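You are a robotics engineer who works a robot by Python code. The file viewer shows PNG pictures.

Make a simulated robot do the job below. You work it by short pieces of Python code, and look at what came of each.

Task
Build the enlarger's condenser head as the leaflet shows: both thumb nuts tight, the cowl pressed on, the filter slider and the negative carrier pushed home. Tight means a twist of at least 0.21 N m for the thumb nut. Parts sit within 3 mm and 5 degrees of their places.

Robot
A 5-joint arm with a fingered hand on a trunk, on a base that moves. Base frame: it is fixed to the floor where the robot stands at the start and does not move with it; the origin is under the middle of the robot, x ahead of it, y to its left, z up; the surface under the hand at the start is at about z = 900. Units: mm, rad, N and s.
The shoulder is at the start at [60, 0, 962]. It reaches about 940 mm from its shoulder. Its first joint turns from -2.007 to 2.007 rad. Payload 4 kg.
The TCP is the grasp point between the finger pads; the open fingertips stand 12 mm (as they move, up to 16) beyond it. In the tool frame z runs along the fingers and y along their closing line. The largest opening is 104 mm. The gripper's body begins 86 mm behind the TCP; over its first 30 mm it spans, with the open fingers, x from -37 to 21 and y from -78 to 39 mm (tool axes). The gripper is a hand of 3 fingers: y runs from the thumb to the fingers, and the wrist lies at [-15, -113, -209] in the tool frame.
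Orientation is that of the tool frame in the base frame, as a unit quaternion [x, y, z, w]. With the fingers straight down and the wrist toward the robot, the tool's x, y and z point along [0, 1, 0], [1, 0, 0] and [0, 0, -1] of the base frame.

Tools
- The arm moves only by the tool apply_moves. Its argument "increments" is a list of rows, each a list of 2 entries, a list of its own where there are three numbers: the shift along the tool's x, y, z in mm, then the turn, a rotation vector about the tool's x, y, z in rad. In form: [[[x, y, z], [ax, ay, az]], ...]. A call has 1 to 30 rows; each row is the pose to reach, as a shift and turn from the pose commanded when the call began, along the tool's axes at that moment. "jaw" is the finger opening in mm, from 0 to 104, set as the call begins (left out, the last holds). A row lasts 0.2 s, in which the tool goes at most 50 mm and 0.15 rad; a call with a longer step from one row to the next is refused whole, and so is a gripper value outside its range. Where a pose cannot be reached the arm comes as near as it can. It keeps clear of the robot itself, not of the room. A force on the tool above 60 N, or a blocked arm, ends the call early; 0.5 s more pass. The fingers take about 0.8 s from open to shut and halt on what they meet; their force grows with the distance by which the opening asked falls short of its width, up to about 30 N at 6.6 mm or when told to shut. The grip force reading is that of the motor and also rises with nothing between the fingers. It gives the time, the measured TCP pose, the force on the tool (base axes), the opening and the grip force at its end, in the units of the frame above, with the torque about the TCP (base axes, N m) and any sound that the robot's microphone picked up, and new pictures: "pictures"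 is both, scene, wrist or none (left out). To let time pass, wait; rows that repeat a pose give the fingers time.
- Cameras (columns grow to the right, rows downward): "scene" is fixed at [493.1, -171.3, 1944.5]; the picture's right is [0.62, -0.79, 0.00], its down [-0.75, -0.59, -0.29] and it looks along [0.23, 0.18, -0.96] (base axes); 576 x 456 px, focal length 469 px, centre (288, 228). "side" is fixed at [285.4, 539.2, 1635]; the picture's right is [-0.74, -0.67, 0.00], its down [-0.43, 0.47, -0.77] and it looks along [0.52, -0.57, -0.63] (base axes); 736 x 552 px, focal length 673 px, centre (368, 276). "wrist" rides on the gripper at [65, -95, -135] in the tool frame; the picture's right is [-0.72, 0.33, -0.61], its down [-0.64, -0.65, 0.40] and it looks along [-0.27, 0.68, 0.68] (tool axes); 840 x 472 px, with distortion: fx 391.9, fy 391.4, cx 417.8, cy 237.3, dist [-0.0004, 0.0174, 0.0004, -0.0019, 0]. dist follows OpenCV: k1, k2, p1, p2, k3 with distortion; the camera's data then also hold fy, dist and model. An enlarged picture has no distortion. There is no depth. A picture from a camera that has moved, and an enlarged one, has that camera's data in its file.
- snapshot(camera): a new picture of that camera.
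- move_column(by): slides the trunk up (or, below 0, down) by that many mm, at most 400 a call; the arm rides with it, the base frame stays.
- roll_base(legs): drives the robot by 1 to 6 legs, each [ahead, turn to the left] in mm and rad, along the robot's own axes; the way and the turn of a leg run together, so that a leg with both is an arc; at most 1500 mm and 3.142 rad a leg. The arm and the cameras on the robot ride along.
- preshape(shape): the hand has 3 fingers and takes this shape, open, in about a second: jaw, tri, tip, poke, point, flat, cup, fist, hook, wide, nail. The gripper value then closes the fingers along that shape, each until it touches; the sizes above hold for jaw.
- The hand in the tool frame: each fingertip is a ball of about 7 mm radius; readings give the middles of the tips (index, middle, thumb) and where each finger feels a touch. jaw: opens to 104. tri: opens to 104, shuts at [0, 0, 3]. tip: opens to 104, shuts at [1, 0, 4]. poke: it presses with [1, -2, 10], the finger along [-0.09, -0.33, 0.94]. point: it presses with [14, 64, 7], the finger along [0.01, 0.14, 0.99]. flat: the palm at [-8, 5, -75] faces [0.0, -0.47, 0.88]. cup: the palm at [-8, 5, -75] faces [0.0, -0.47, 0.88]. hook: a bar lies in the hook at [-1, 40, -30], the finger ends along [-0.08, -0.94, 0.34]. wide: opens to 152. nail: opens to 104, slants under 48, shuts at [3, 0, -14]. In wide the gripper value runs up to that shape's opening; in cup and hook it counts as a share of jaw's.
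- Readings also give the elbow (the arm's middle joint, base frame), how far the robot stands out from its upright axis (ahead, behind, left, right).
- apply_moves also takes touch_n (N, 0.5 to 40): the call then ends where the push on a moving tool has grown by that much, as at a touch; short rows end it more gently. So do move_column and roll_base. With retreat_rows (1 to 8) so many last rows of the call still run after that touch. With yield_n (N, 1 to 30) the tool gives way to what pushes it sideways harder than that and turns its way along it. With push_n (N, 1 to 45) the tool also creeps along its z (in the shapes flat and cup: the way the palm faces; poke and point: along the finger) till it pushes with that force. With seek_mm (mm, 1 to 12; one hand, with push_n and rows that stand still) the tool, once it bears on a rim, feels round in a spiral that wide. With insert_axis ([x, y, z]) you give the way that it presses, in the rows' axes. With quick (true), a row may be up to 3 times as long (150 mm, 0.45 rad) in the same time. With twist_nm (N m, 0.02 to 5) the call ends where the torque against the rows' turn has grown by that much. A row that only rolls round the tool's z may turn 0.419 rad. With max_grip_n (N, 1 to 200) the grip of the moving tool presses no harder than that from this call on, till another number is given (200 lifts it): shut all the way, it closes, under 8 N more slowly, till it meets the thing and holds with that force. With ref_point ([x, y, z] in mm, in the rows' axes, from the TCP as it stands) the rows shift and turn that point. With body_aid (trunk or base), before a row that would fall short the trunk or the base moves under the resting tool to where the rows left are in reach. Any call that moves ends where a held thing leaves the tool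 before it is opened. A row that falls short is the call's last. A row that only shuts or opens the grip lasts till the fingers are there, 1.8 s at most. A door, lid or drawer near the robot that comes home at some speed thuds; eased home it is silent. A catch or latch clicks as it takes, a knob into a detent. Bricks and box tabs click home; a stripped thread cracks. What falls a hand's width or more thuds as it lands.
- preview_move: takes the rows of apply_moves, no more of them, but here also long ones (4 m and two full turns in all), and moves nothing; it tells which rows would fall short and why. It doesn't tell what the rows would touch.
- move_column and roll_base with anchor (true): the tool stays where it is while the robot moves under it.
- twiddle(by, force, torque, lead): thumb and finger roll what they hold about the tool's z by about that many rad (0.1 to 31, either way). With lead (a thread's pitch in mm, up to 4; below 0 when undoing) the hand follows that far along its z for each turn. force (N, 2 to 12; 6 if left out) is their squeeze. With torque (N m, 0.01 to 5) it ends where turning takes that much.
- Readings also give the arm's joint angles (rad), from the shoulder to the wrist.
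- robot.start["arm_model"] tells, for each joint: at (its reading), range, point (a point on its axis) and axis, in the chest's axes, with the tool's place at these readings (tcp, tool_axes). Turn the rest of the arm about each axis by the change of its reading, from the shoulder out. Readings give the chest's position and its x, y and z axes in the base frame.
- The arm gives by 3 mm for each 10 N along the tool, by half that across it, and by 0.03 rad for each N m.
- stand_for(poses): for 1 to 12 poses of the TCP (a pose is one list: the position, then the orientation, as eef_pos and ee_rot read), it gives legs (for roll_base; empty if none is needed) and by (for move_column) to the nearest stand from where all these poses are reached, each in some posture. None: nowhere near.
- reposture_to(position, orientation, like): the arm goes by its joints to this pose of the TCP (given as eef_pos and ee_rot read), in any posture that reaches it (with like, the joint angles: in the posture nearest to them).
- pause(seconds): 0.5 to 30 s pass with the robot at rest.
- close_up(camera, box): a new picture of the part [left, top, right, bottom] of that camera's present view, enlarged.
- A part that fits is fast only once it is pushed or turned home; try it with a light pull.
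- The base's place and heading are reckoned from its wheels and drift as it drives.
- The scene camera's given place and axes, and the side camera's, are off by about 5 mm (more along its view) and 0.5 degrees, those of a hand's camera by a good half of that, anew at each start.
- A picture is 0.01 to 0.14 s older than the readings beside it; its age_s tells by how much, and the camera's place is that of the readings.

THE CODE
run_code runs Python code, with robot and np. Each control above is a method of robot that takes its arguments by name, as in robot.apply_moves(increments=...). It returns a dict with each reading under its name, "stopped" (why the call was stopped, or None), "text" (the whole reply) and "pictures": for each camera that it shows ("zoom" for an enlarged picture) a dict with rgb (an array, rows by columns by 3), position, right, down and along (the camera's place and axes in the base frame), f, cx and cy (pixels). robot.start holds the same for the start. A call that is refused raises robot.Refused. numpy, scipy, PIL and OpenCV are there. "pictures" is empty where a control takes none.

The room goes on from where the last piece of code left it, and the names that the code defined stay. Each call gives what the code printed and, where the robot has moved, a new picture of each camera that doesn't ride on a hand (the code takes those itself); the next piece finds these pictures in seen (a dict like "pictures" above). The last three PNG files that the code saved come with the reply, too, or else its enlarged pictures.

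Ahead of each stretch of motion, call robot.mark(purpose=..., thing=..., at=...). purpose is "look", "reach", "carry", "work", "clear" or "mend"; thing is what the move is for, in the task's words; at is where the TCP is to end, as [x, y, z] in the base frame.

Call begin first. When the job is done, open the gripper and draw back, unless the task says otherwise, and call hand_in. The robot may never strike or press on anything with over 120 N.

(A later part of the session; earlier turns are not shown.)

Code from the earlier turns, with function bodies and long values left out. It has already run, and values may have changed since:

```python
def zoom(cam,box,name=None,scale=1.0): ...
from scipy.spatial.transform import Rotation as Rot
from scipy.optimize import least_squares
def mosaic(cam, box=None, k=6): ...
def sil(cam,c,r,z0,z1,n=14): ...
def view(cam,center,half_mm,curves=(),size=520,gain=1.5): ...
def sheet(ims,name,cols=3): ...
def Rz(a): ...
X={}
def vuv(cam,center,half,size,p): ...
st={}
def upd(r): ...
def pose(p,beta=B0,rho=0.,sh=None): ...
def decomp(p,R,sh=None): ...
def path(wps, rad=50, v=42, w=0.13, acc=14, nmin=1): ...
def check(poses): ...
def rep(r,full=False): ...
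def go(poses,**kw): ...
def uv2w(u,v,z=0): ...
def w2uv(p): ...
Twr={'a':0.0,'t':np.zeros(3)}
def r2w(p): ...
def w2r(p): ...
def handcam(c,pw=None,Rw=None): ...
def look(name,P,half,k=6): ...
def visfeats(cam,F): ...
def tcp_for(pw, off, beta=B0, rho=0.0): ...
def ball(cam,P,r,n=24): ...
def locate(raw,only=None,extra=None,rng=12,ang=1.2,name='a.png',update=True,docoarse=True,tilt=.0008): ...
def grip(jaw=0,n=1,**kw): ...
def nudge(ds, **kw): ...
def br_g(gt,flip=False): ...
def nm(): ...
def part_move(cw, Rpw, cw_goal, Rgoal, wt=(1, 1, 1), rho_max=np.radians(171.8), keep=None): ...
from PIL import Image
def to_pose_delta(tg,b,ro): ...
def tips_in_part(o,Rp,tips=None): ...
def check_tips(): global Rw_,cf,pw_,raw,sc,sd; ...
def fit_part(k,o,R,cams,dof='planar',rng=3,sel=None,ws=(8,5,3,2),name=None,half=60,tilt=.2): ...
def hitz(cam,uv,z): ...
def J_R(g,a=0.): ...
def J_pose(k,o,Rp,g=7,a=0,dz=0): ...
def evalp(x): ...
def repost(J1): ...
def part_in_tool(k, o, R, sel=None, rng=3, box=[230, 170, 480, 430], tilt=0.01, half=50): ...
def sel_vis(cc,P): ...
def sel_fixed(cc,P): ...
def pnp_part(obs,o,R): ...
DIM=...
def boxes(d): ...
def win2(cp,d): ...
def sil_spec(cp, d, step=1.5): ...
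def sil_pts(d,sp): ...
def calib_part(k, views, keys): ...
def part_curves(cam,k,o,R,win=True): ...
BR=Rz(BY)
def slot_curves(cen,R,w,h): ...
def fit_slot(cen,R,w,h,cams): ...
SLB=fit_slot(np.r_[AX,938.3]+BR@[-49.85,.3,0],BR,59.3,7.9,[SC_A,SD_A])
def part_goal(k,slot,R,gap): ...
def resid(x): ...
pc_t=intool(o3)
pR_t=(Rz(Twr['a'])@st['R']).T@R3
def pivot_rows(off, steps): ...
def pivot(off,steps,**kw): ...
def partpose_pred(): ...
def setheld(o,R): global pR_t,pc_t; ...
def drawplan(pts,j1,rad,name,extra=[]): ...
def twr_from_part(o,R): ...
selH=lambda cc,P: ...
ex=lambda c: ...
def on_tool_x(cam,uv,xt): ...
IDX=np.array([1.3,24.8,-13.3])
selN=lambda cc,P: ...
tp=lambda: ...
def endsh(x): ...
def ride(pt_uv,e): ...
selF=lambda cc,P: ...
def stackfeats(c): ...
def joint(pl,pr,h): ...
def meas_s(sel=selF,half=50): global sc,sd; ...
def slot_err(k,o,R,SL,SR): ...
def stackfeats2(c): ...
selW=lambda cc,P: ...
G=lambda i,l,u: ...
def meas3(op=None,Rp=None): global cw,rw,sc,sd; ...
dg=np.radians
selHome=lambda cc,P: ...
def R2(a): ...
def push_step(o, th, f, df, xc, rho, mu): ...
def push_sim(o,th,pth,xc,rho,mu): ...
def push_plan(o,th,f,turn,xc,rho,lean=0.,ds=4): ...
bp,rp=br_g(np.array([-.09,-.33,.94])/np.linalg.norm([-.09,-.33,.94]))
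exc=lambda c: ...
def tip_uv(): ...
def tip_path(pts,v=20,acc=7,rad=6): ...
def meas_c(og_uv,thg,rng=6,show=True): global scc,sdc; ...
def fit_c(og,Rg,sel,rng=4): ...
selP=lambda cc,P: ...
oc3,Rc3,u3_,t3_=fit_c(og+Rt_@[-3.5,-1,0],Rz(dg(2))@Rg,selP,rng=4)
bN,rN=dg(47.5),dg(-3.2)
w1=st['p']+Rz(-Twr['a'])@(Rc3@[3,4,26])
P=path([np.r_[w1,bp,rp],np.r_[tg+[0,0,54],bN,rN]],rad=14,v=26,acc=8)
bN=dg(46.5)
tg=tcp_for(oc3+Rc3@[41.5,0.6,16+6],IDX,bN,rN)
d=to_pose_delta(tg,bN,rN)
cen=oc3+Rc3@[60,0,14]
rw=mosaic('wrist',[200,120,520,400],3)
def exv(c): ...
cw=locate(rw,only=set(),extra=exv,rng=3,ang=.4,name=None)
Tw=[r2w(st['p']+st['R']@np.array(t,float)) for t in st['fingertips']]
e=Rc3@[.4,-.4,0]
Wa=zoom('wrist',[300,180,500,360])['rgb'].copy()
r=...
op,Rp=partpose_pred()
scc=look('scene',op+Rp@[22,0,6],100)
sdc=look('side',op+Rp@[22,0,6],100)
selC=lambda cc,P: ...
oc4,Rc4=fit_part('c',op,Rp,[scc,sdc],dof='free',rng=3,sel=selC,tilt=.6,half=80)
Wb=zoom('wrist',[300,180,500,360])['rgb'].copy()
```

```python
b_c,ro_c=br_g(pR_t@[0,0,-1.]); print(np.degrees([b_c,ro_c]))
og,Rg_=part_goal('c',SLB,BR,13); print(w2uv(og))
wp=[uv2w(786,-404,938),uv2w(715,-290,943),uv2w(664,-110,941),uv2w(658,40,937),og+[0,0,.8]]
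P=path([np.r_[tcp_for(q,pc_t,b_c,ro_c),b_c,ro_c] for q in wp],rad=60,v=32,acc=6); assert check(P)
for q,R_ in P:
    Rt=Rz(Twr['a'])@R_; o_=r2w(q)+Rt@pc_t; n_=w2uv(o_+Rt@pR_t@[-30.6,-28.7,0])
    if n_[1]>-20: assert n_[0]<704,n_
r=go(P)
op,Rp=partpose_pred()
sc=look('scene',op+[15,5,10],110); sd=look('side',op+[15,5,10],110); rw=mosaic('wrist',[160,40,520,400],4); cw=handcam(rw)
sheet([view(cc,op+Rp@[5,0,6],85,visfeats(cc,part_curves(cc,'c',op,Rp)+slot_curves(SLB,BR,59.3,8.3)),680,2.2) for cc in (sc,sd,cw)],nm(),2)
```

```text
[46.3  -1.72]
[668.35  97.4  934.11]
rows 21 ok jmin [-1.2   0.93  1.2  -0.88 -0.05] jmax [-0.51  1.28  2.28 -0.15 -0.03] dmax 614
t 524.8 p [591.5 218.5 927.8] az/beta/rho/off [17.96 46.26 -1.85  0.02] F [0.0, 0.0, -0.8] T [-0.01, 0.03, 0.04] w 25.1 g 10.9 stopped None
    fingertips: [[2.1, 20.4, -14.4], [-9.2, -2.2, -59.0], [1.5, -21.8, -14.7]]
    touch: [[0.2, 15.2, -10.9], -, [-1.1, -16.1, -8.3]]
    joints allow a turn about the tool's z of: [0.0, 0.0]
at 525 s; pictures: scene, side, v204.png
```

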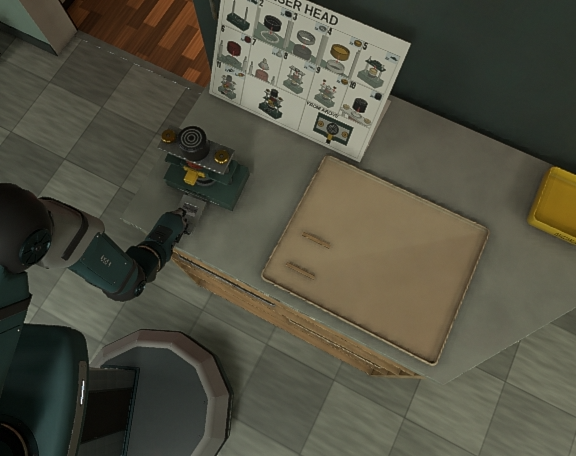

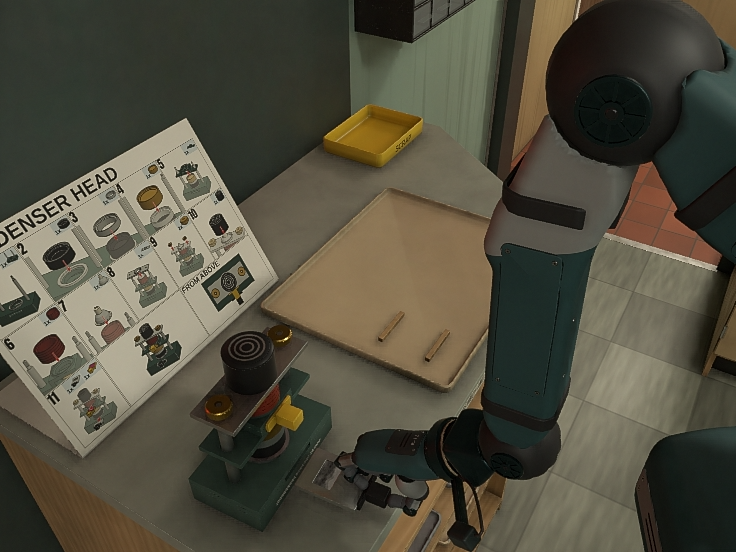

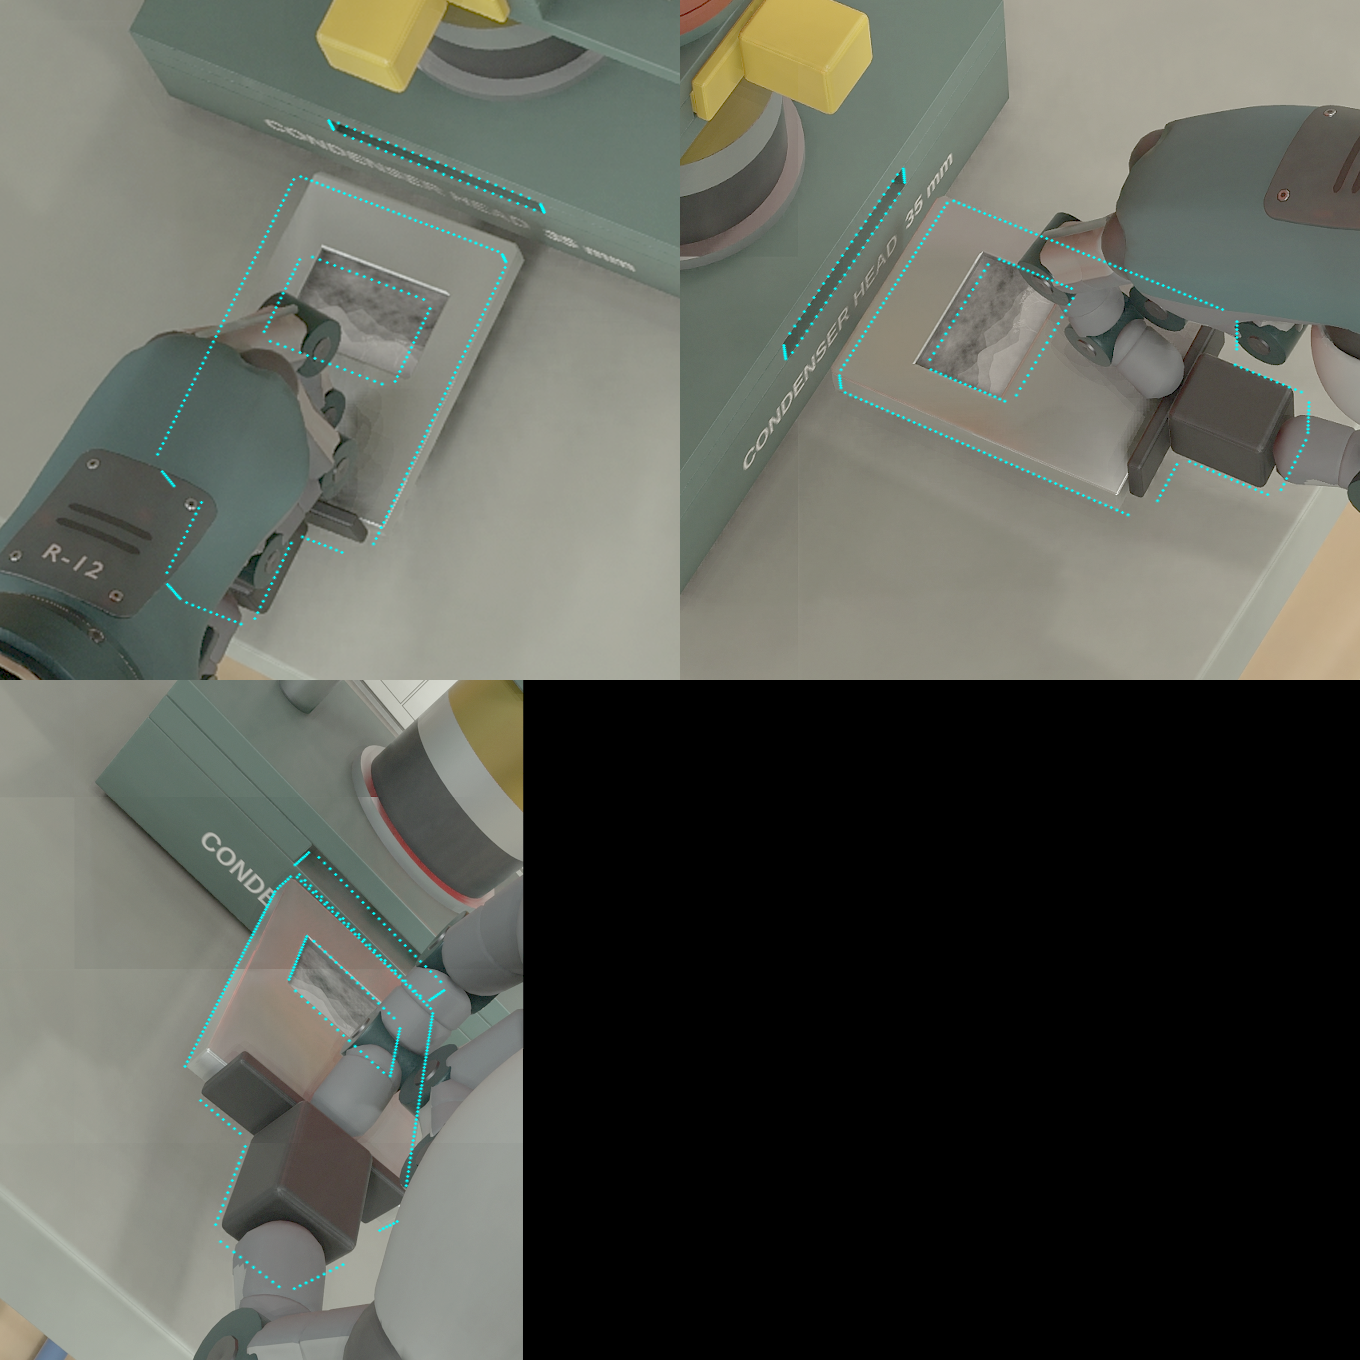

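```python
def stackfeats3(c):
    x=X['base']; Rb=Rz(x[3]); sb=slot_curves(SLB,BR,59.3,8.3); F=[sb[0][-14:],sb[2][2:]]
    cs=[x[:3]+Rb@[sx*x[4]/2,sy*x[5]/2,0] for sx,sy in((-1,-1),(-1,1),(1,1))]
    F+=[np.linspace(cs[0],cs[1],40)[20:-2],np.linspace(cs[1],cs[2],30)[2:-8],np.linspace(cs[1],cs[1]-[0,0,42],14)[2:-1]]
    F+=sil(c,x[:3]+Rb@[0,x[8],0],x[9],x[2]+8,x[2]+35,20)
    return F
cw=locate(rw,only=set(),extra=stackfeats3,rng=4,ang=.7,name='tmp.png')
def selC3(cc,P):
    if cc.name=='scene': return (P[:,0]<0)|(P[:,1]>19)
    if cc.name=='side': return (P[:,1]<-5)|(P[:,0]<-8)|((P[:,0]>58)&(P[:,0]<76))
    return (P[:,1]<-8)&(P[:,0]<76)|((P[:,0]<15)&(P[:,1]<3))
def slot_err(k,o,R,SL,SR,t=None):
    dd=DIM[k]; t=dd['t'] if t is None else t
    for y in (-1,1):
        q=SR.T@(o+R@[dd['x0'],-y*dd['w'],t/2]-SL); print('nose corner in/left/up',(q-[0,y*dd['w'],0]).round(2))
    print('rot (roll,pitch,yaw in slot axes)',np.degrees(Rot.from_matrix(SR.T@R@Rz(np.pi)).as_rotvec()).round(2))
oc5,Rc5=fit_part('c',op+BR@[3.5,-3,0],Rp,[sc,sd,cw],dof='free',rng=3,sel=selC3,tilt=.6,half=70); slot_err('c',oc5,Rc5,SLB,BR,7)
print(tips_in_part(oc5,Rc5))
```

```text
coarse score 4.96 (median 2.29) a 0.20 d -2.0 1.0 2.0
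  med res 0.21 px n 94 inl 0.98
  tool in world [580.1  200.93 930.49] minus predicted [ 2.57 -0.01 -2.75] rot world/robot deg [ 0.02  0.01 -4.7 ]
  med res 0.21 px n 402 inl 0.87
part c [638.68 220.74 932.64] yaw/pitch/roll [-163.77   -0.56    1.48]
nose corner in/left/up [-12.37   1.33  -1.51]
nose corner in/left/up [-12.99   1.31  -2.99]
rot (roll,pitch,yaw in slot axes) [-1.49  0.56  0.62]
[[44.05  1.05 14.83]
 [74.21 11.59 54.91]
 [85.69  0.4   7.97]]
at 525 s; pictures: tmp.png, v205.png
```

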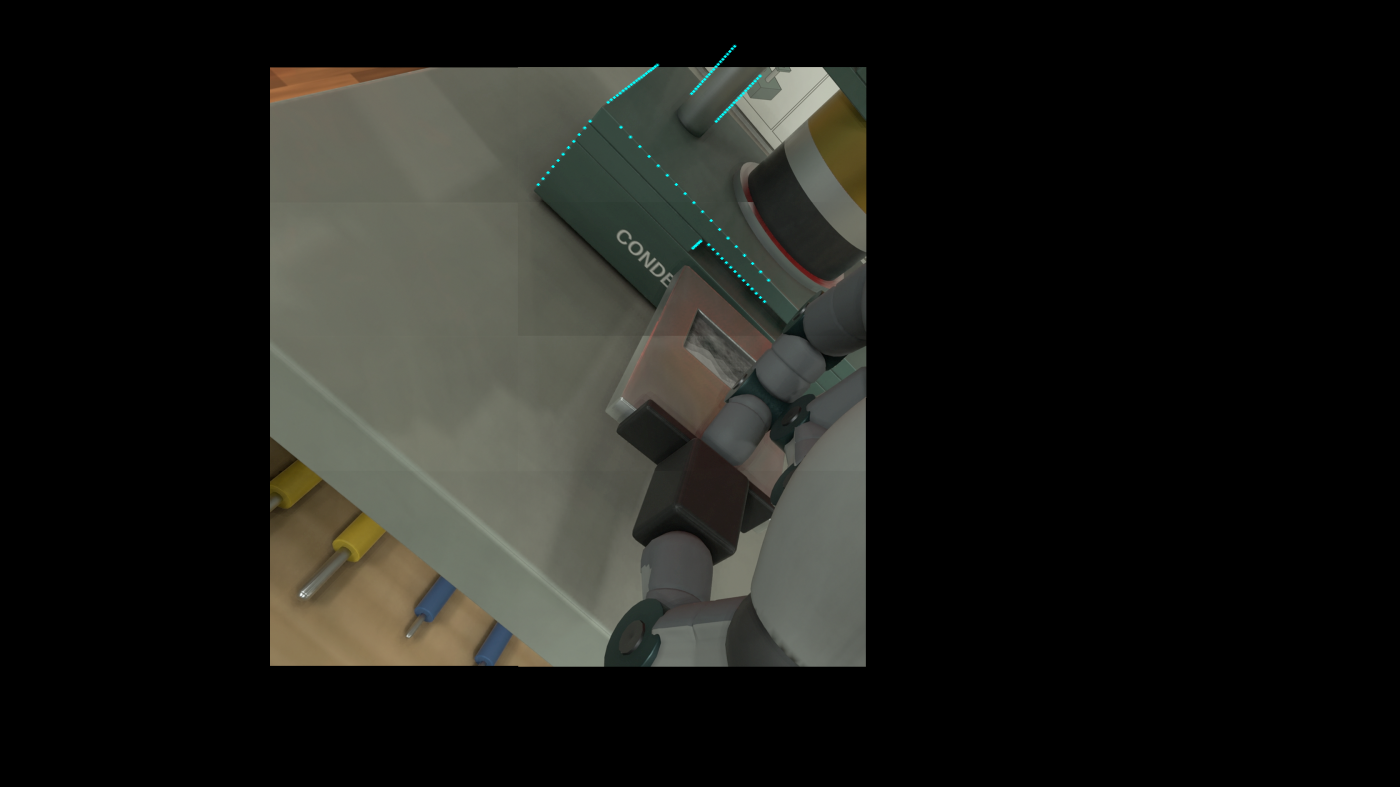

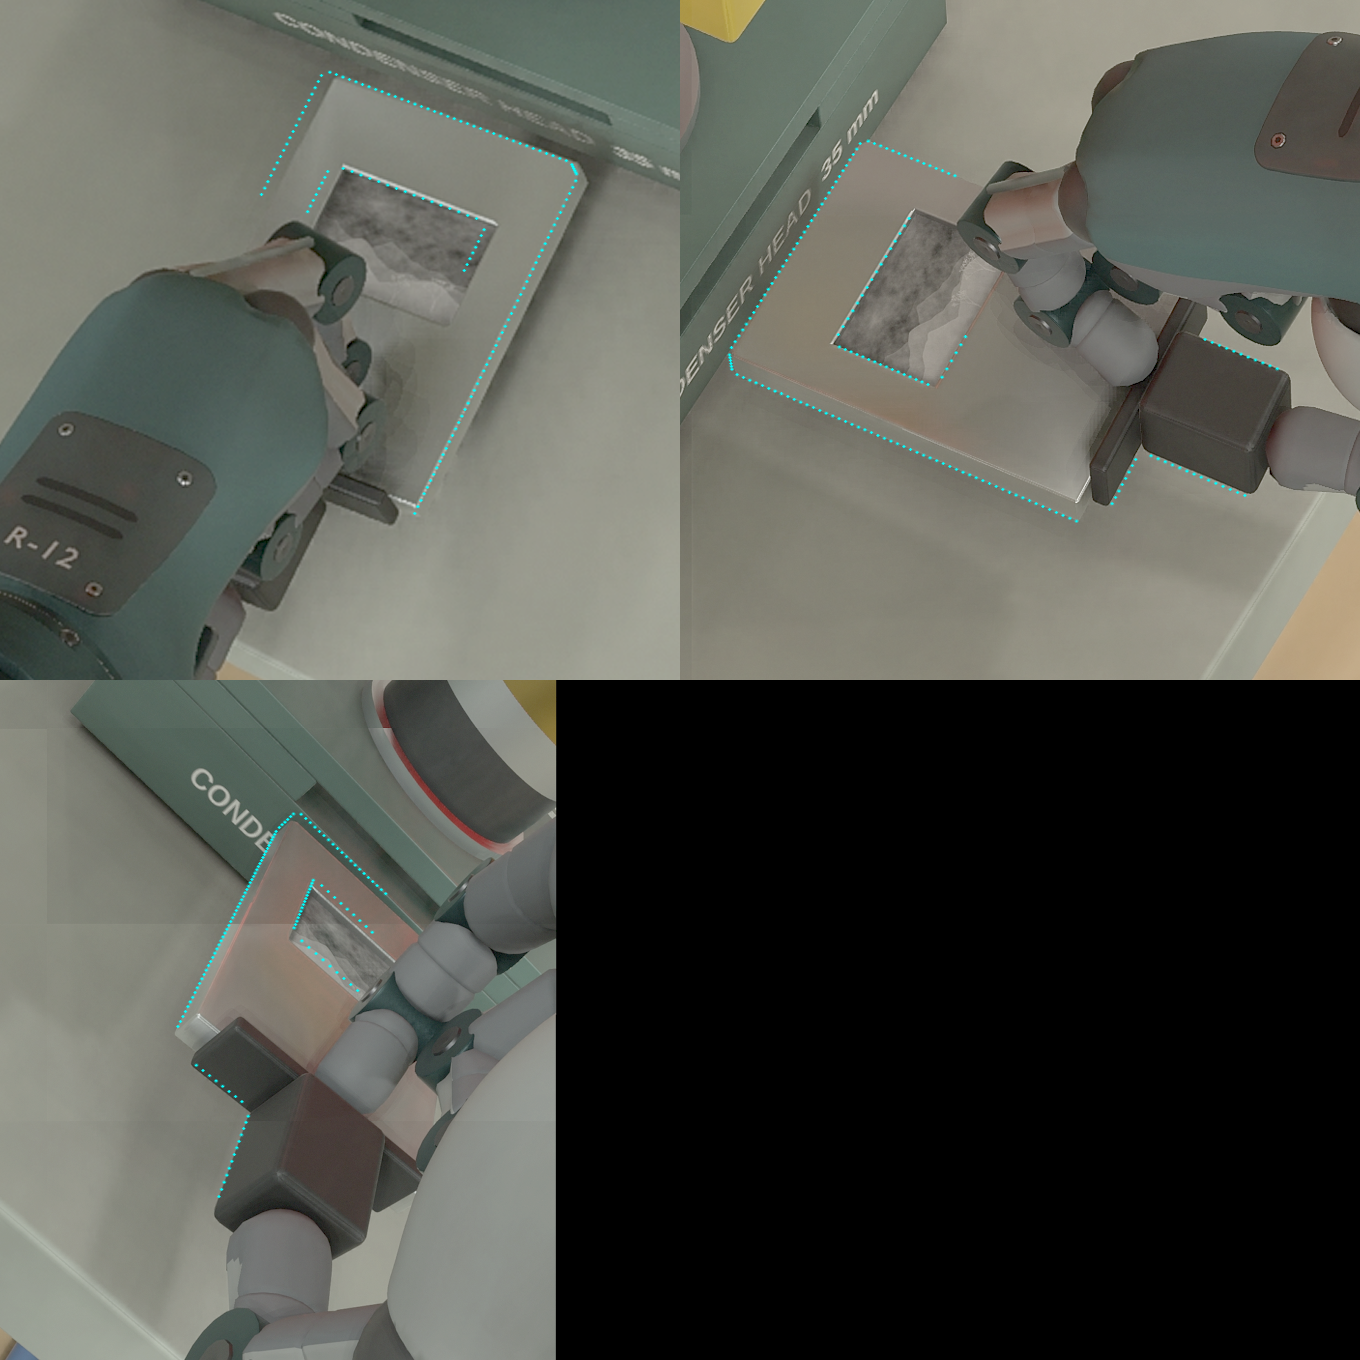

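```python
cv_=oc5+Rc5@[22,0,6]; dC=DIM['c']
V=lambda cc,p:vuv(cc,cv_,70,680,p)
obs=[(sc,V(sc,(343,166)),[-dC['wx'],-dC['wy'],dC['t']]),(sc,V(sc,(497,223)),[-dC['wx'],dC['wy'],dC['t']]),(sc,V(sc,(449,326)),[dC['wx'],dC['wy'],dC['t']]),
     (sd,V(sd,(153,345)),[-dC['wx'],-dC['wy'],dC['t']]),(sd,V(sd,(234,209)),[-dC['wx'],dC['wy'],dC['t']]),(sd,V(sd,(251,386)),[dC['wx'],-dC['wy'],dC['t']]),
     (sc,V(sc,(416,506)),[dC['x1']-.3,dC['w']-.3,dC['t']-.3]),(sd,V(sd,(397,501)),[dC['x1']-.3,-dC['w']+.3,dC['t']-.3])]
def res(x):
    R=Rot.from_rotvec(x[3:]).as_matrix()@Rc5; return np.concatenate([cc.proj(oc5+x[:3]+R@np.array(q))-uv for cc,uv,q in obs])
s=least_squares(res,np.zeros(6),x_scale=[1,1,1,.02,.02,.02]); print(s.x[:3],np.degrees(s.x[3:]),s.fun.round(1))
oi=oc5+s.x[:3]; Ri=Rot.from_rotvec(s.x[3:]).as_matrix()@Rc5; slot_err('c',oi,Ri,SLB,BR)
oc6,Rc6=fit_part('c',oi,Ri,[sc,sd,cw],dof='free',rng=0,ws=(4,3,2),sel=selC3,tilt=.6,half=70); slot_err('c',oc6,Rc6,SLB,BR)
print(tips_in_part(oc6,Rc6))
```

```text
[ 1.49 -1.08 -3.19] [-0.2   0.93 -0.16] [ 0.  -0.5  1.3  0.9 -0.1  0.2 -2.9 -0.5 -0.4 -0.5  2.7  1.6 -1.1  0.3  0.1 -0.7]
nose corner in/left/up [-11.23  -0.19  -4.76]
nose corner in/left/up [-11.72  -0.21  -6.17]
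rot (roll,pitch,yaw in slot axes) [-1.42  1.51  0.47]
  med res 0.35 px n 427 inl 0.89
part c [640.14 219.53 930.  ] yaw/pitch/roll [-163.92   -0.83    1.74]
nose corner in/left/up [-11.34  -0.27  -3.68]
nose corner in/left/up [-11.83  -0.3   -5.42]
rot (roll,pitch,yaw in slot axes) [-1.74  0.82  0.47]
[[45.21 -0.26 17.29]
 [75.53 10.53 57.19]
 [86.82 -0.84 10.24]]
at 525 s; pictures: v206.png
```

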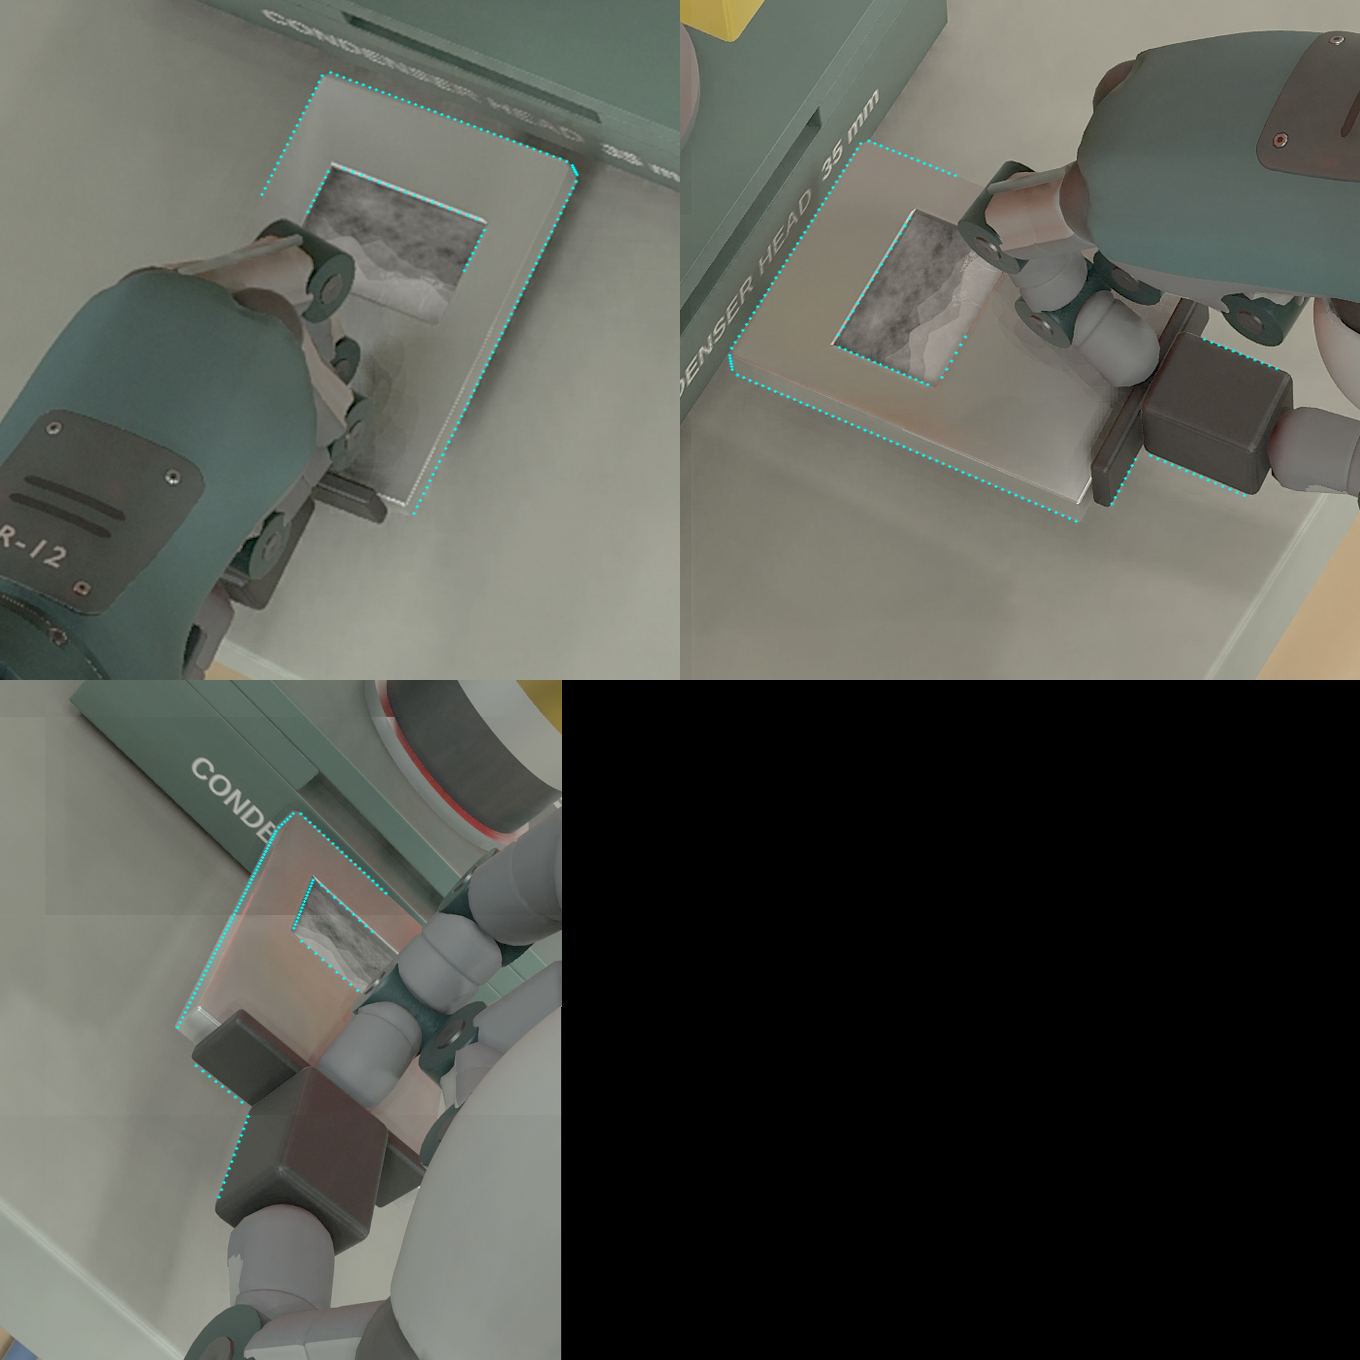

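```python
setheld(oc6,Rc6)
og,Rg_=part_goal('c',SLB,BR,2.5); og=og+[0,0,.3]
d=part_move(oc6,Rc6,og,Rg_,wt=(2,1,.6))
dl=d.copy(); dl[:3]-=BR[:,0]*(d[:3]@BR[:,0])*.6
r=nudge([dl*.5,dl*.7+d*.3,d,d])
def meas3c(op=None,Rp=None,rng=1.5,name=None):
    global rw,cw,sc,sd
    rw=mosaic('wrist',[160,20,520,400],4); cw=locate(rw,only=set(),extra=stackfeats3,rng=2,ang=.4,name=None)
    if op is None: op,Rp=partpose_pred()
    sc=look('scene',op+[15,5,10],110); sd=look('side',op+[15,5,10],110)
    def sel(cc,P):
        Pw=P@Rp.T+op; return selC3(cc,P)&((Pw-SLB)@BR[:,0]<-.8)
    o,R=fit_part('c',op,Rp,[sc,sd,cw],dof='free',rng=rng,ws=(5,3,2),sel=sel,tilt=.6,half=70,name=name or nm()); slot_err('c',o,R,SLB,BR)
    return o,R
oc7,Rc7=meas3c()
```

```text
pc_t [ 2.92 61.91 10.5 ] level at [47.02  0.6 ]
move [8.17 4.62 3.48] [0.76 2.32] left (part axes, deg) [ 0.08 -0.01 -0.98]
t 525.9 p [600.5 221.8 932.7] az/beta/rho/off [17.78 46.89  0.16  0.21] F [-0.8, 0.1, -1.5] T [0.01, 0.04, 0.02] w 25.0 g 11.2 stopped None
    fingertips: [[2.1, 19.1, -13.4], [-9.2, -2.2, -59.0], [1.8, -20.5, -14.9]]
    touch: [[1.2, 14.4, -10.6], -, [-0.1, -15.8, -7.3]]
    joints allow a turn about the tool's z of: [0.0, 0.0]
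  coarse score 5.19 (median 3.50) a -0.40 d 1.0 -1.0 0.0
  med res 0.22 px n 104 inl 0.88
  tool in world [589.15 205.   935.07] minus predicted [-0.19  1.52 -0.32] rot world/robot deg [ 0.04  0.01 -4.72]
  med res 0.47 px n 457 inl 0.82
part c [650.05 222.19 934.68] yaw/pitch/roll [-165.66   -0.56    0.53]
nose corner in/left/up [-1.98 -1.4   0.54]
nose corner in/left/up [-0.71 -1.42  0.01]
rot (roll,pitch,yaw in slot axes) [-0.53  0.56 -1.28]
at 526 s; pictures: scene, side, v207.png
```

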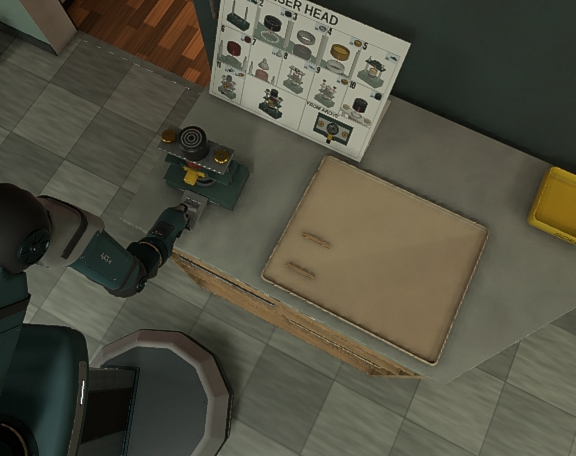

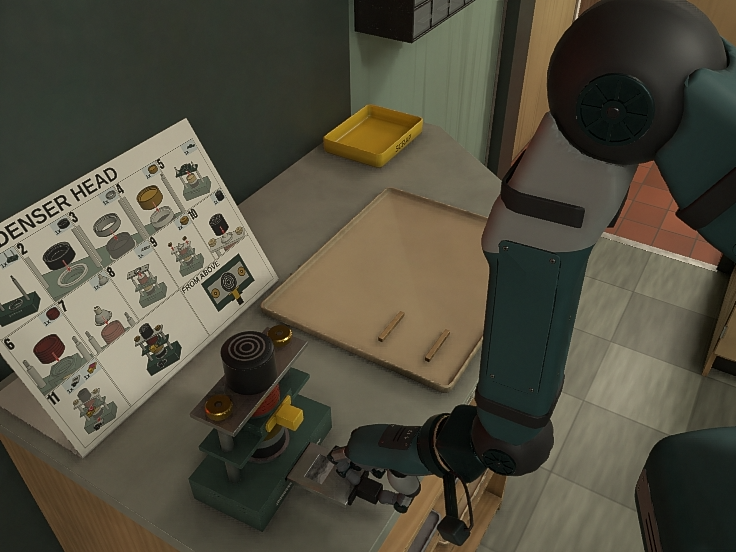

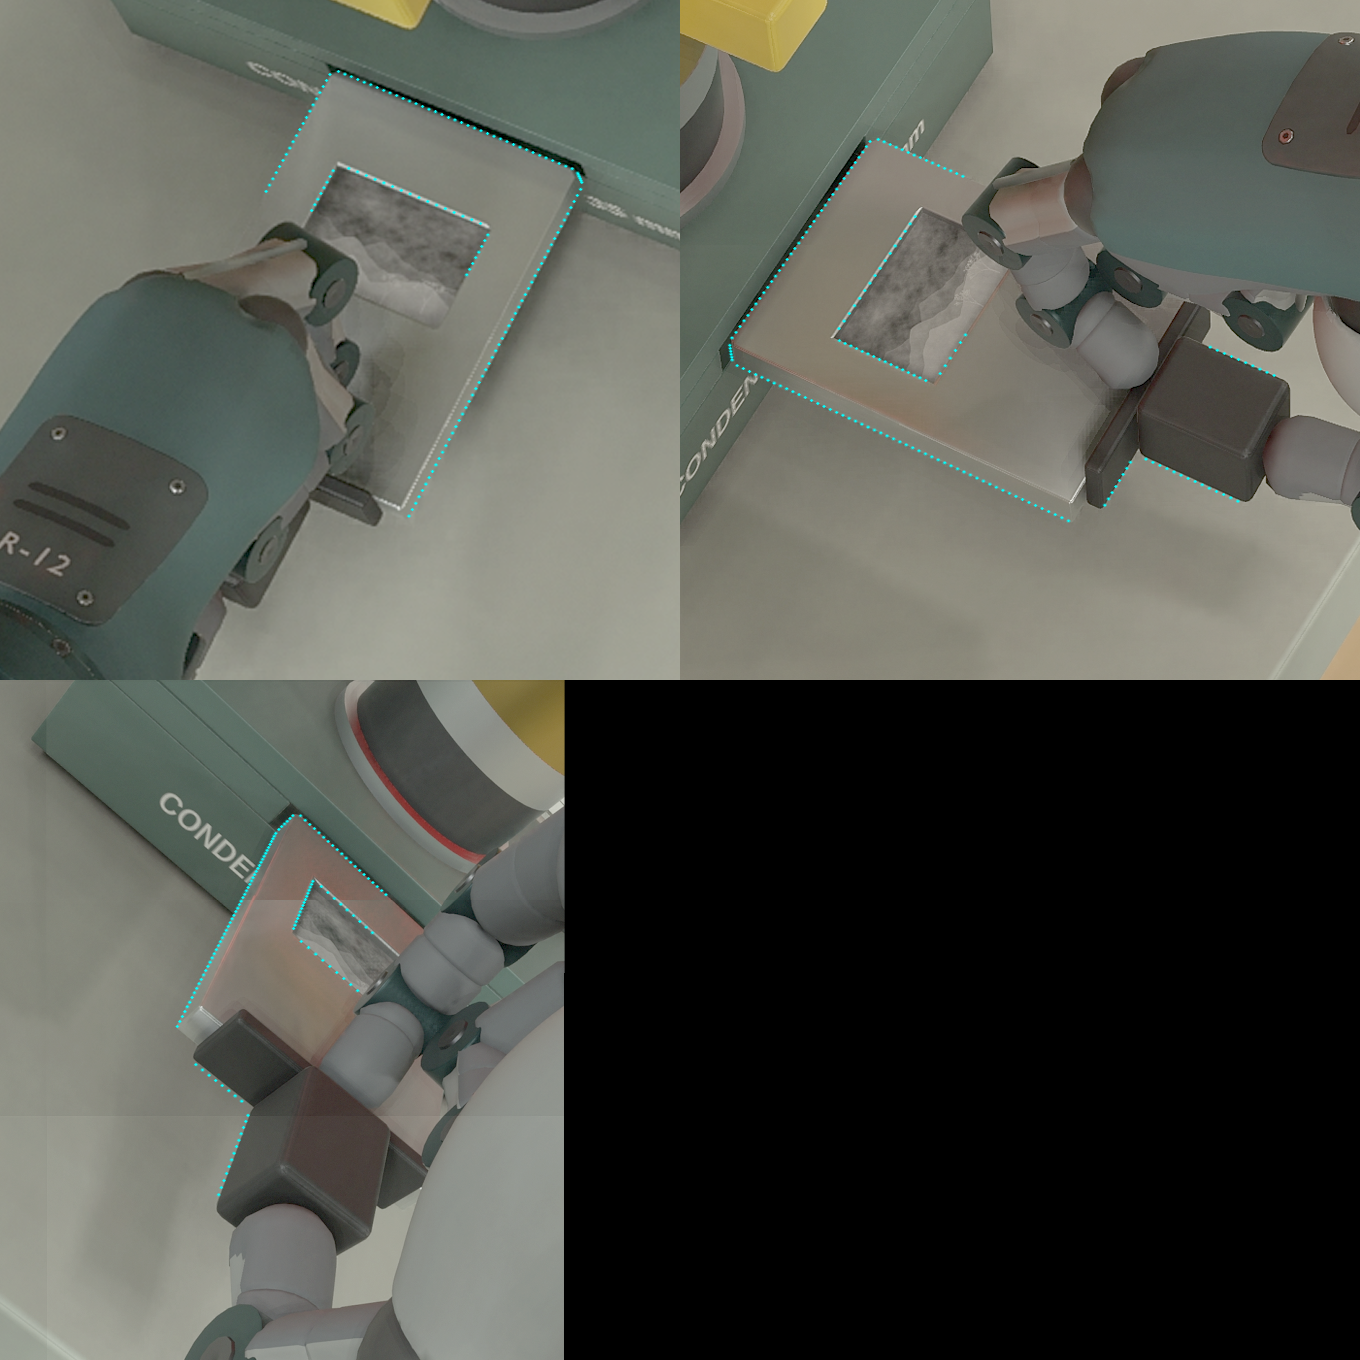

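```python
setheld(oc7,Rc7)
Bv=lambda i,l,u:BR@np.array([i,l,u],float)
rows=[Bv(0,1.6,-.2),Bv(.6,1.7,-.2),Bv(1.8,1.7,-.2),Bv(3.2,1.7,-.2),Bv(5,1.6,-.2),Bv(8,1.5,-.2),Bv(12,1.4,-.2),Bv(17,1.3,-.2),Bv(22,1.2,-.3),Bv(27,1.1,-.3),Bv(32,1.0,-.4),Bv(37,.9,-.4),Bv(42,.8,-.4),Bv(46,.7,-.5),Bv(49,.7,-.5)]
r=nudge(rows,touch_n=2.5)
op,Rp=partpose_pred()
sc=look('scene',op+[0,0,20],110); sd=look('side',op+[0,0,20],110); rw=mosaic('wrist',[160,20,560,400],3); cw=handcam(rw); slot_err('c',op,Rp,SLB,BR)
sheet([view(cc,SLB-BR[:,0]*20+[0,0,30],75,[],680,2.2) for cc in (sc,sd,cw)],nm(),2)
```

```text
pc_t [ 2.93 62.2  11.25] level at [47.44  1.09]
t 527.4 p [601.3 224.1 930.4] az/beta/rho/off [18.16 46.89  0.42 -0.07] F [-0.3, -0.4, -0.3] T [-0.03, 0.03, -0.02] w 24.0 g 11.2 stopped stopped in row 5: the force on the tool changed by as much as was asked; the commanded pose now lies on the row's line, as far along as the tool got
    fingertips: [[2.6, 19.9, -13.6], [-9.2, -2.2, -59.0], [1.8, -20.5, -14.9]]
    touch: [[-2.7, 15.0, -7.4], -, [-1.0, -16.1, -6.4]]
    joints allow a turn about the tool's z of: [0.0, 0.0]
    stopped in row 5: the force on the tool changed by as much as was asked; the commanded pose now lies on the row's line, as far along as the tool got
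nose corner in/left/up [-0.43  0.48 -1.76]
nose corner in/left/up [ 0.84  0.46 -2.29]
rot (roll,pitch,yaw in slot axes) [-0.53  0.56 -1.28]
at 527 s; pictures: scene, side, v208.png
```

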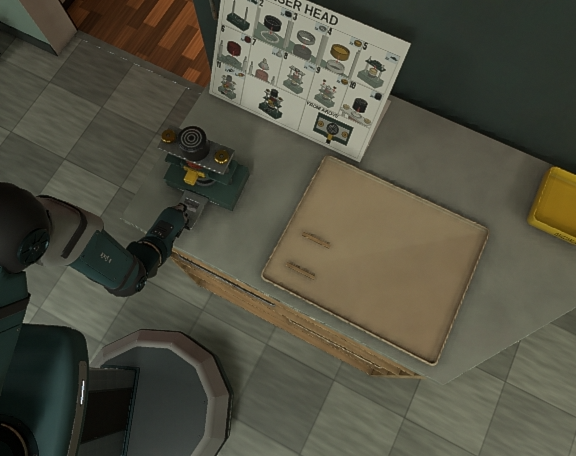

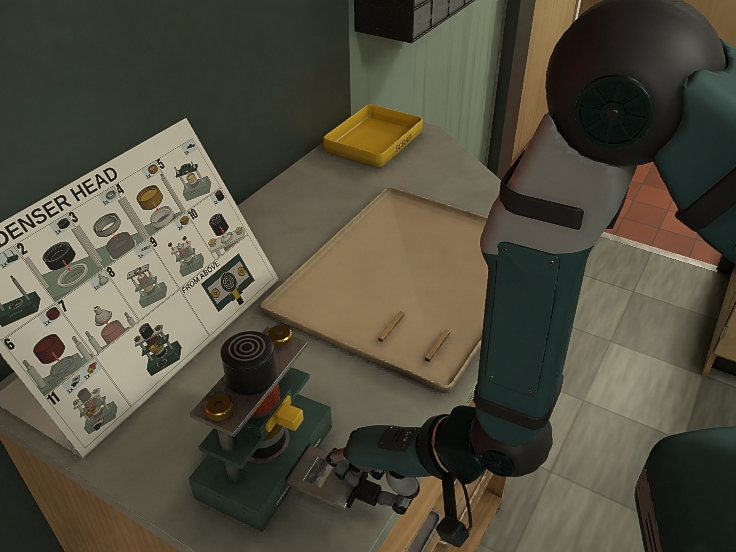

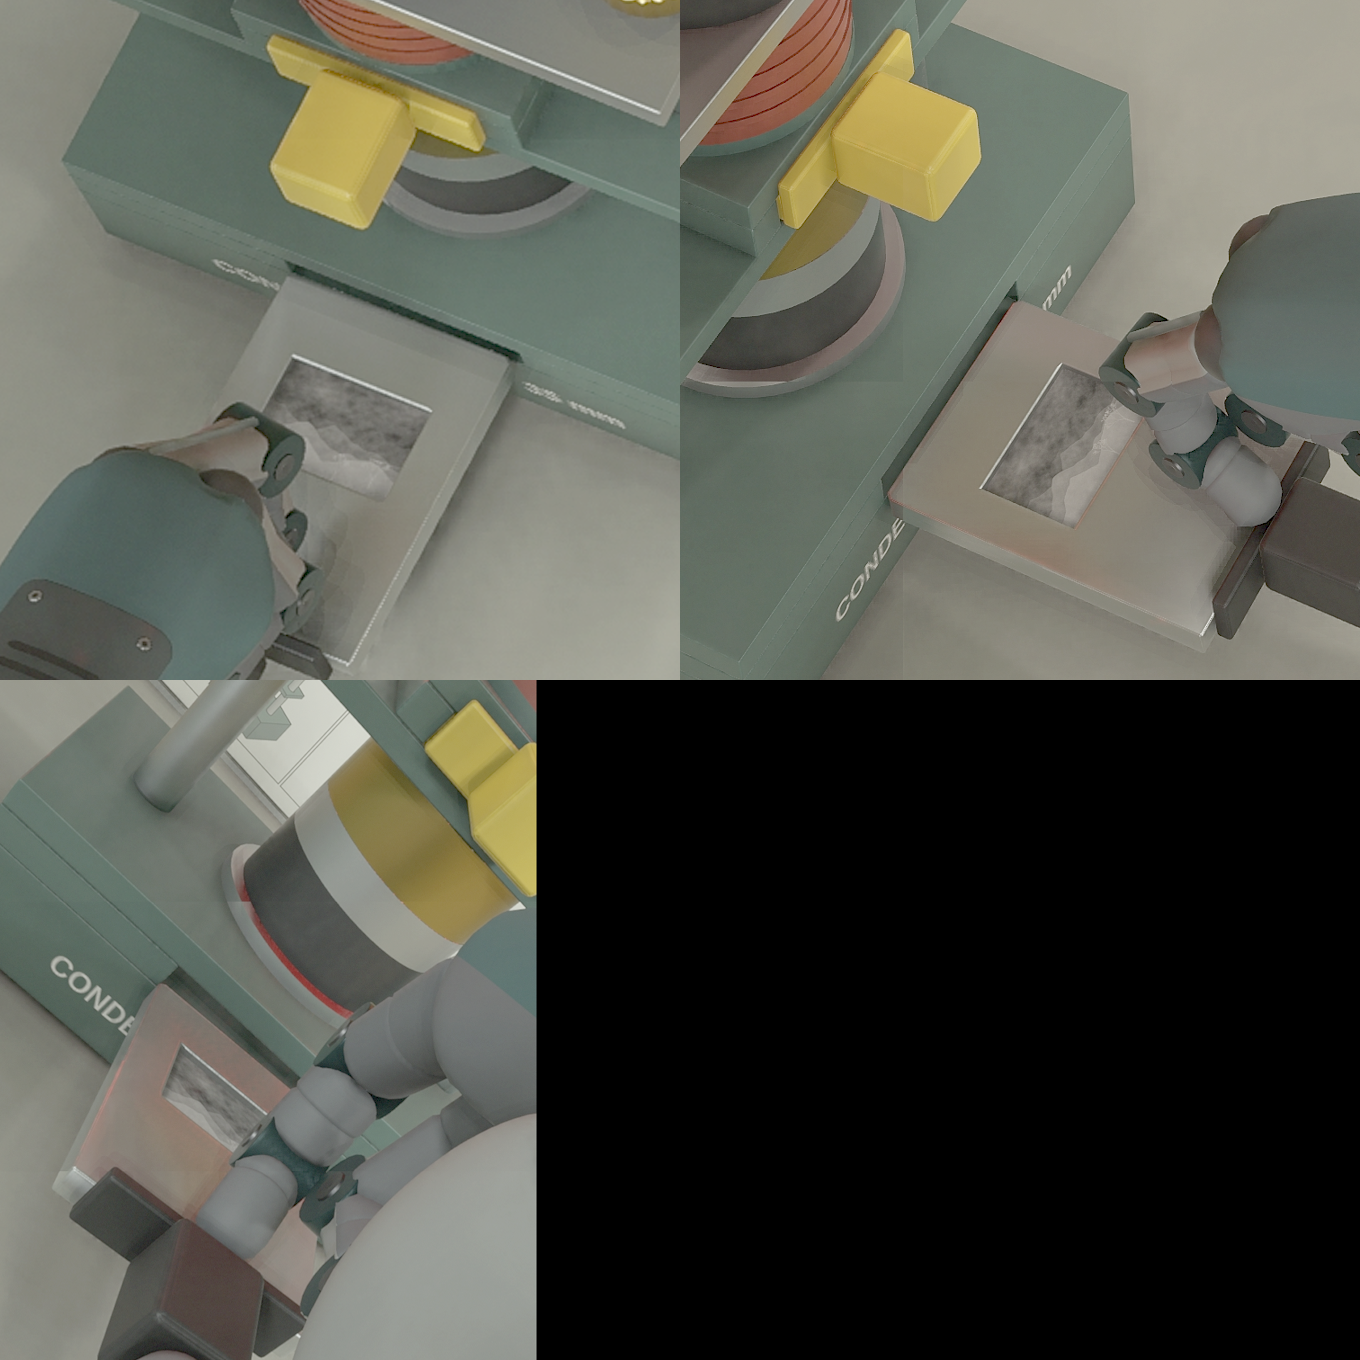

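```python
oc8,Rc8=meas3c(op+Bv(-.5,-.5,-1),Rp,rng=2); print(tips_in_part(oc8,Rc8))
```

```text
coarse score 5.23 (median 3.32) a 0.20 d 0.0 0.0 -2.0
  med res 0.19 px n 108 inl 0.94
  tool in world [589.02 207.17 934.76] minus predicted [-1.11 -0.06  2.  ] rot world/robot deg [ 0.03  0.01 -4.72]
  med res 0.50 px n 342 inl 0.72
part c [649.55 224.11 930.79] yaw/pitch/roll [-165.86   -3.82    3.38]
nose corner in/left/up [-1.77  0.71 -3.68]
nose corner in/left/up [-0.52  0.6  -7.06]
rot (roll,pitch,yaw in slot axes) [-3.33  3.86 -1.37]
[[46.8   0.47 17.72]
 [79.25 14.18 55.78]
 [86.37  0.03  9.41]]
at 527 s; pictures: v209.png
```

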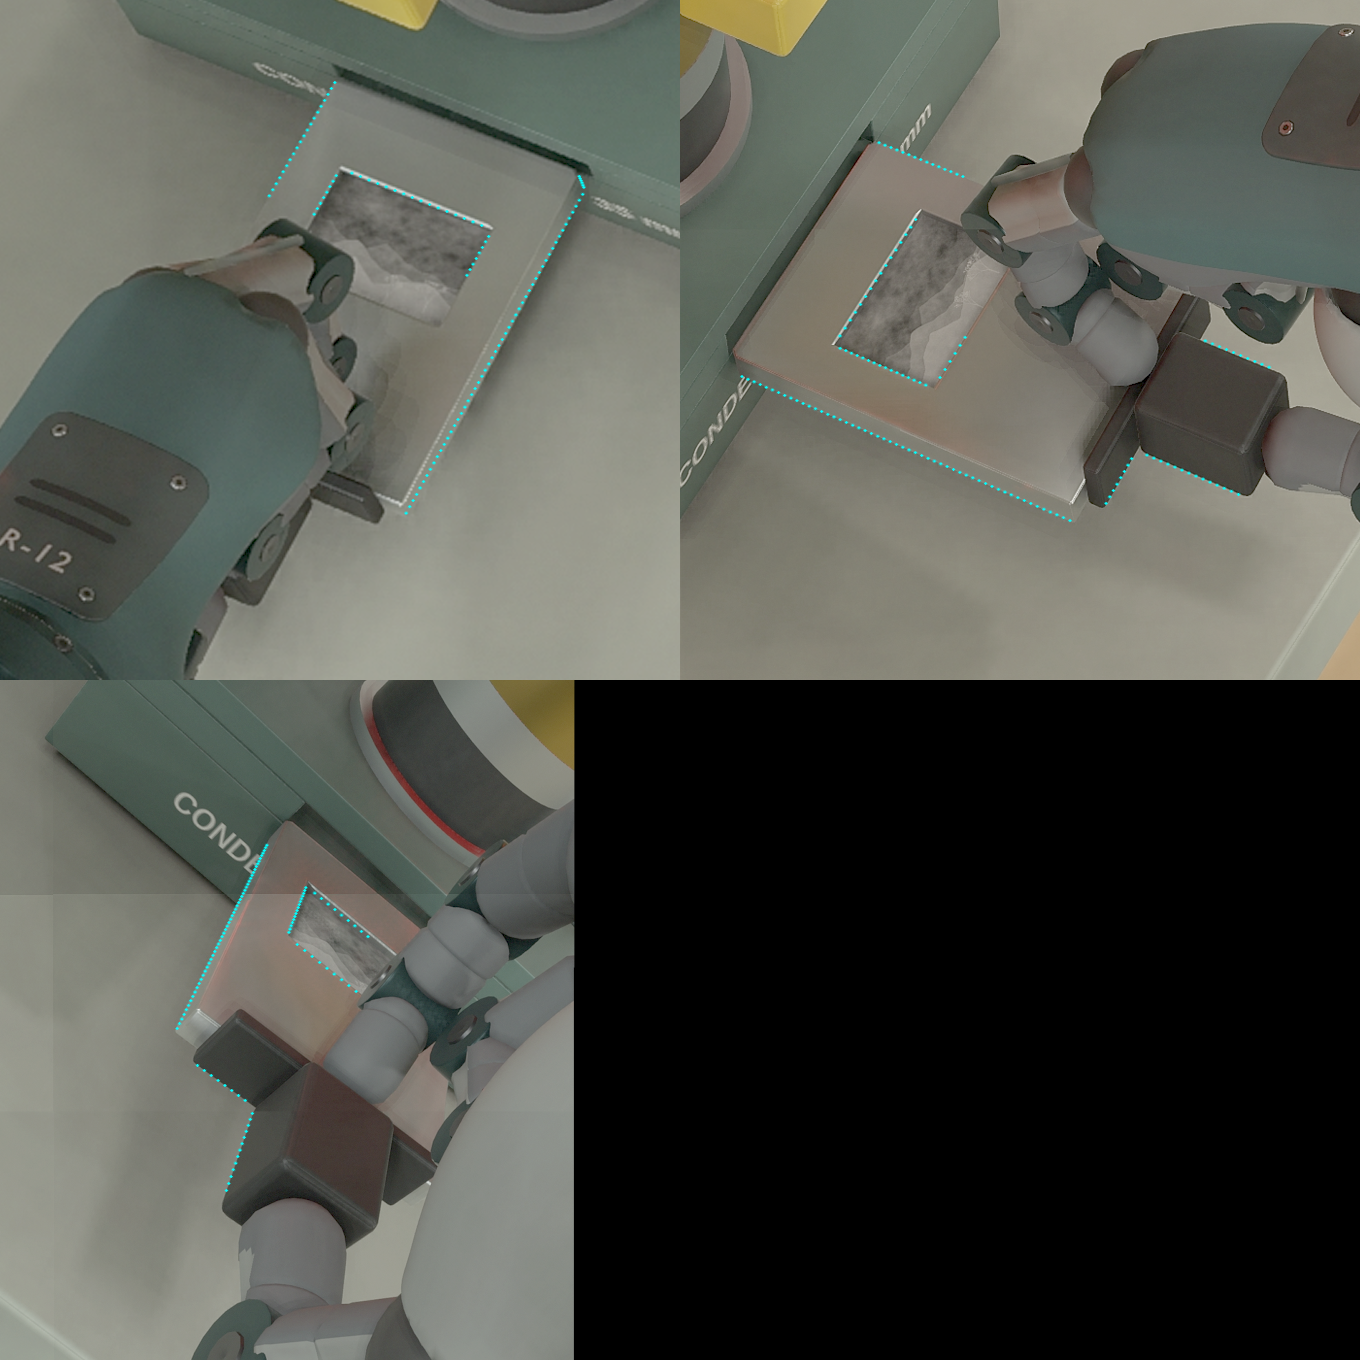

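```python
robot.mark(purpose='mend',thing='negative carrier',at=st['p'].round(1).tolist())
setheld(oc8,Rc8)
def aim_left_corner(o,R,gap,up,left,db,dr):
    # move (dx,dy,dz,db,dr) that puts the nose's leading left corner at the given place in the slot's mouth
    az,b,ro,_=decomp(st['p'],st['R']); Rt0=Rz(Twr['a'])@pose(st['p'],b,ro); p0=r2w(st['p'])
    cl=np.array([dC['x0'],-dC['w'],dC['t']/2]); pc=Rt0.T@(o+R@cl-p0); goal=SLB+BR@[-gap,dC['w']+left,up]
    p=tcp_for(goal,pc,b+db,ro+dr); Rt=Rz(Twr['a'])@pose(p,b+db,ro+dr); Rn=Rt@Rt0.T@R
    slot_err('c',goal-Rn@cl,Rn,SLB,BR); d=np.r_[r2w(p)-p0,db,dr]; print('move',BR.T@d[:3]); return d
d=aim_left_corner(oc8,Rc8,1.8,.2,-.1,dg(3.8),dg(3.4))
bk=np.r_[Bv(-2,0,0),0,0]
r=nudge([bk,bk*.6+d*.5,d,d])
oc9,Rc9=meas3c(rng=1.5); print(tips_in_part(oc9,Rc9))
```

```text
pc_t [ 2.76 61.17 14.71] level at [50.75  4.78]
nose corner in/left/up [-5.35  0.02  1.  ]
nose corner in/left/up [-1.8 -0.1  0.2]
rot (roll,pitch,yaw in slot axes) [-0.8   0.06 -3.55]
move [-2.27  2.87 -0.29]
t 528.4 p [598.7 228.9 931.1] az/beta/rho/off [18.59 50.57  3.59 -0.14] F [0.4, 0.2, -1.0] T [0.0, 0.04, 0.0] w 24.0 g 10.6 stopped None
    fingertips: [[3.4, 19.6, -13.3], [-9.2, -2.2, -59.0], [1.8, -20.5, -14.9]]
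    touch: [[-2.0, 15.0, -7.9], -, [-1.2, -15.9, -7.8]]
    joints allow a turn about the tool's z of: [0.0, 0.0]
  coarse score 5.05 (median 2.59) a -0.10 d -2.0 2.0 2.0
  med res 0.35 px n 107 inl 0.76
  tool in world [584.5  209.06 935.56] minus predicted [-2.33 -3.11  0.1 ] rot world/robot deg [ 0.03  0.01 -4.66]
  med res 0.43 px n 366 inl 0.80
part c [647.12 223.39 936.75] yaw/pitch/roll [-167.22   -0.05    1.68]
nose corner in/left/up [-5.32 -0.17  3.45]
nose corner in/left/up [-2.48 -0.26  1.77]
rot (roll,pitch,yaw in slot axes) [-1.68  0.09 -2.83]
[[48.26 -1.63 16.48]
 [80.47 13.24 54.74]
 [87.63 -1.48  8.55]]
at 528 s; pictures: scene, side, v210.png
```

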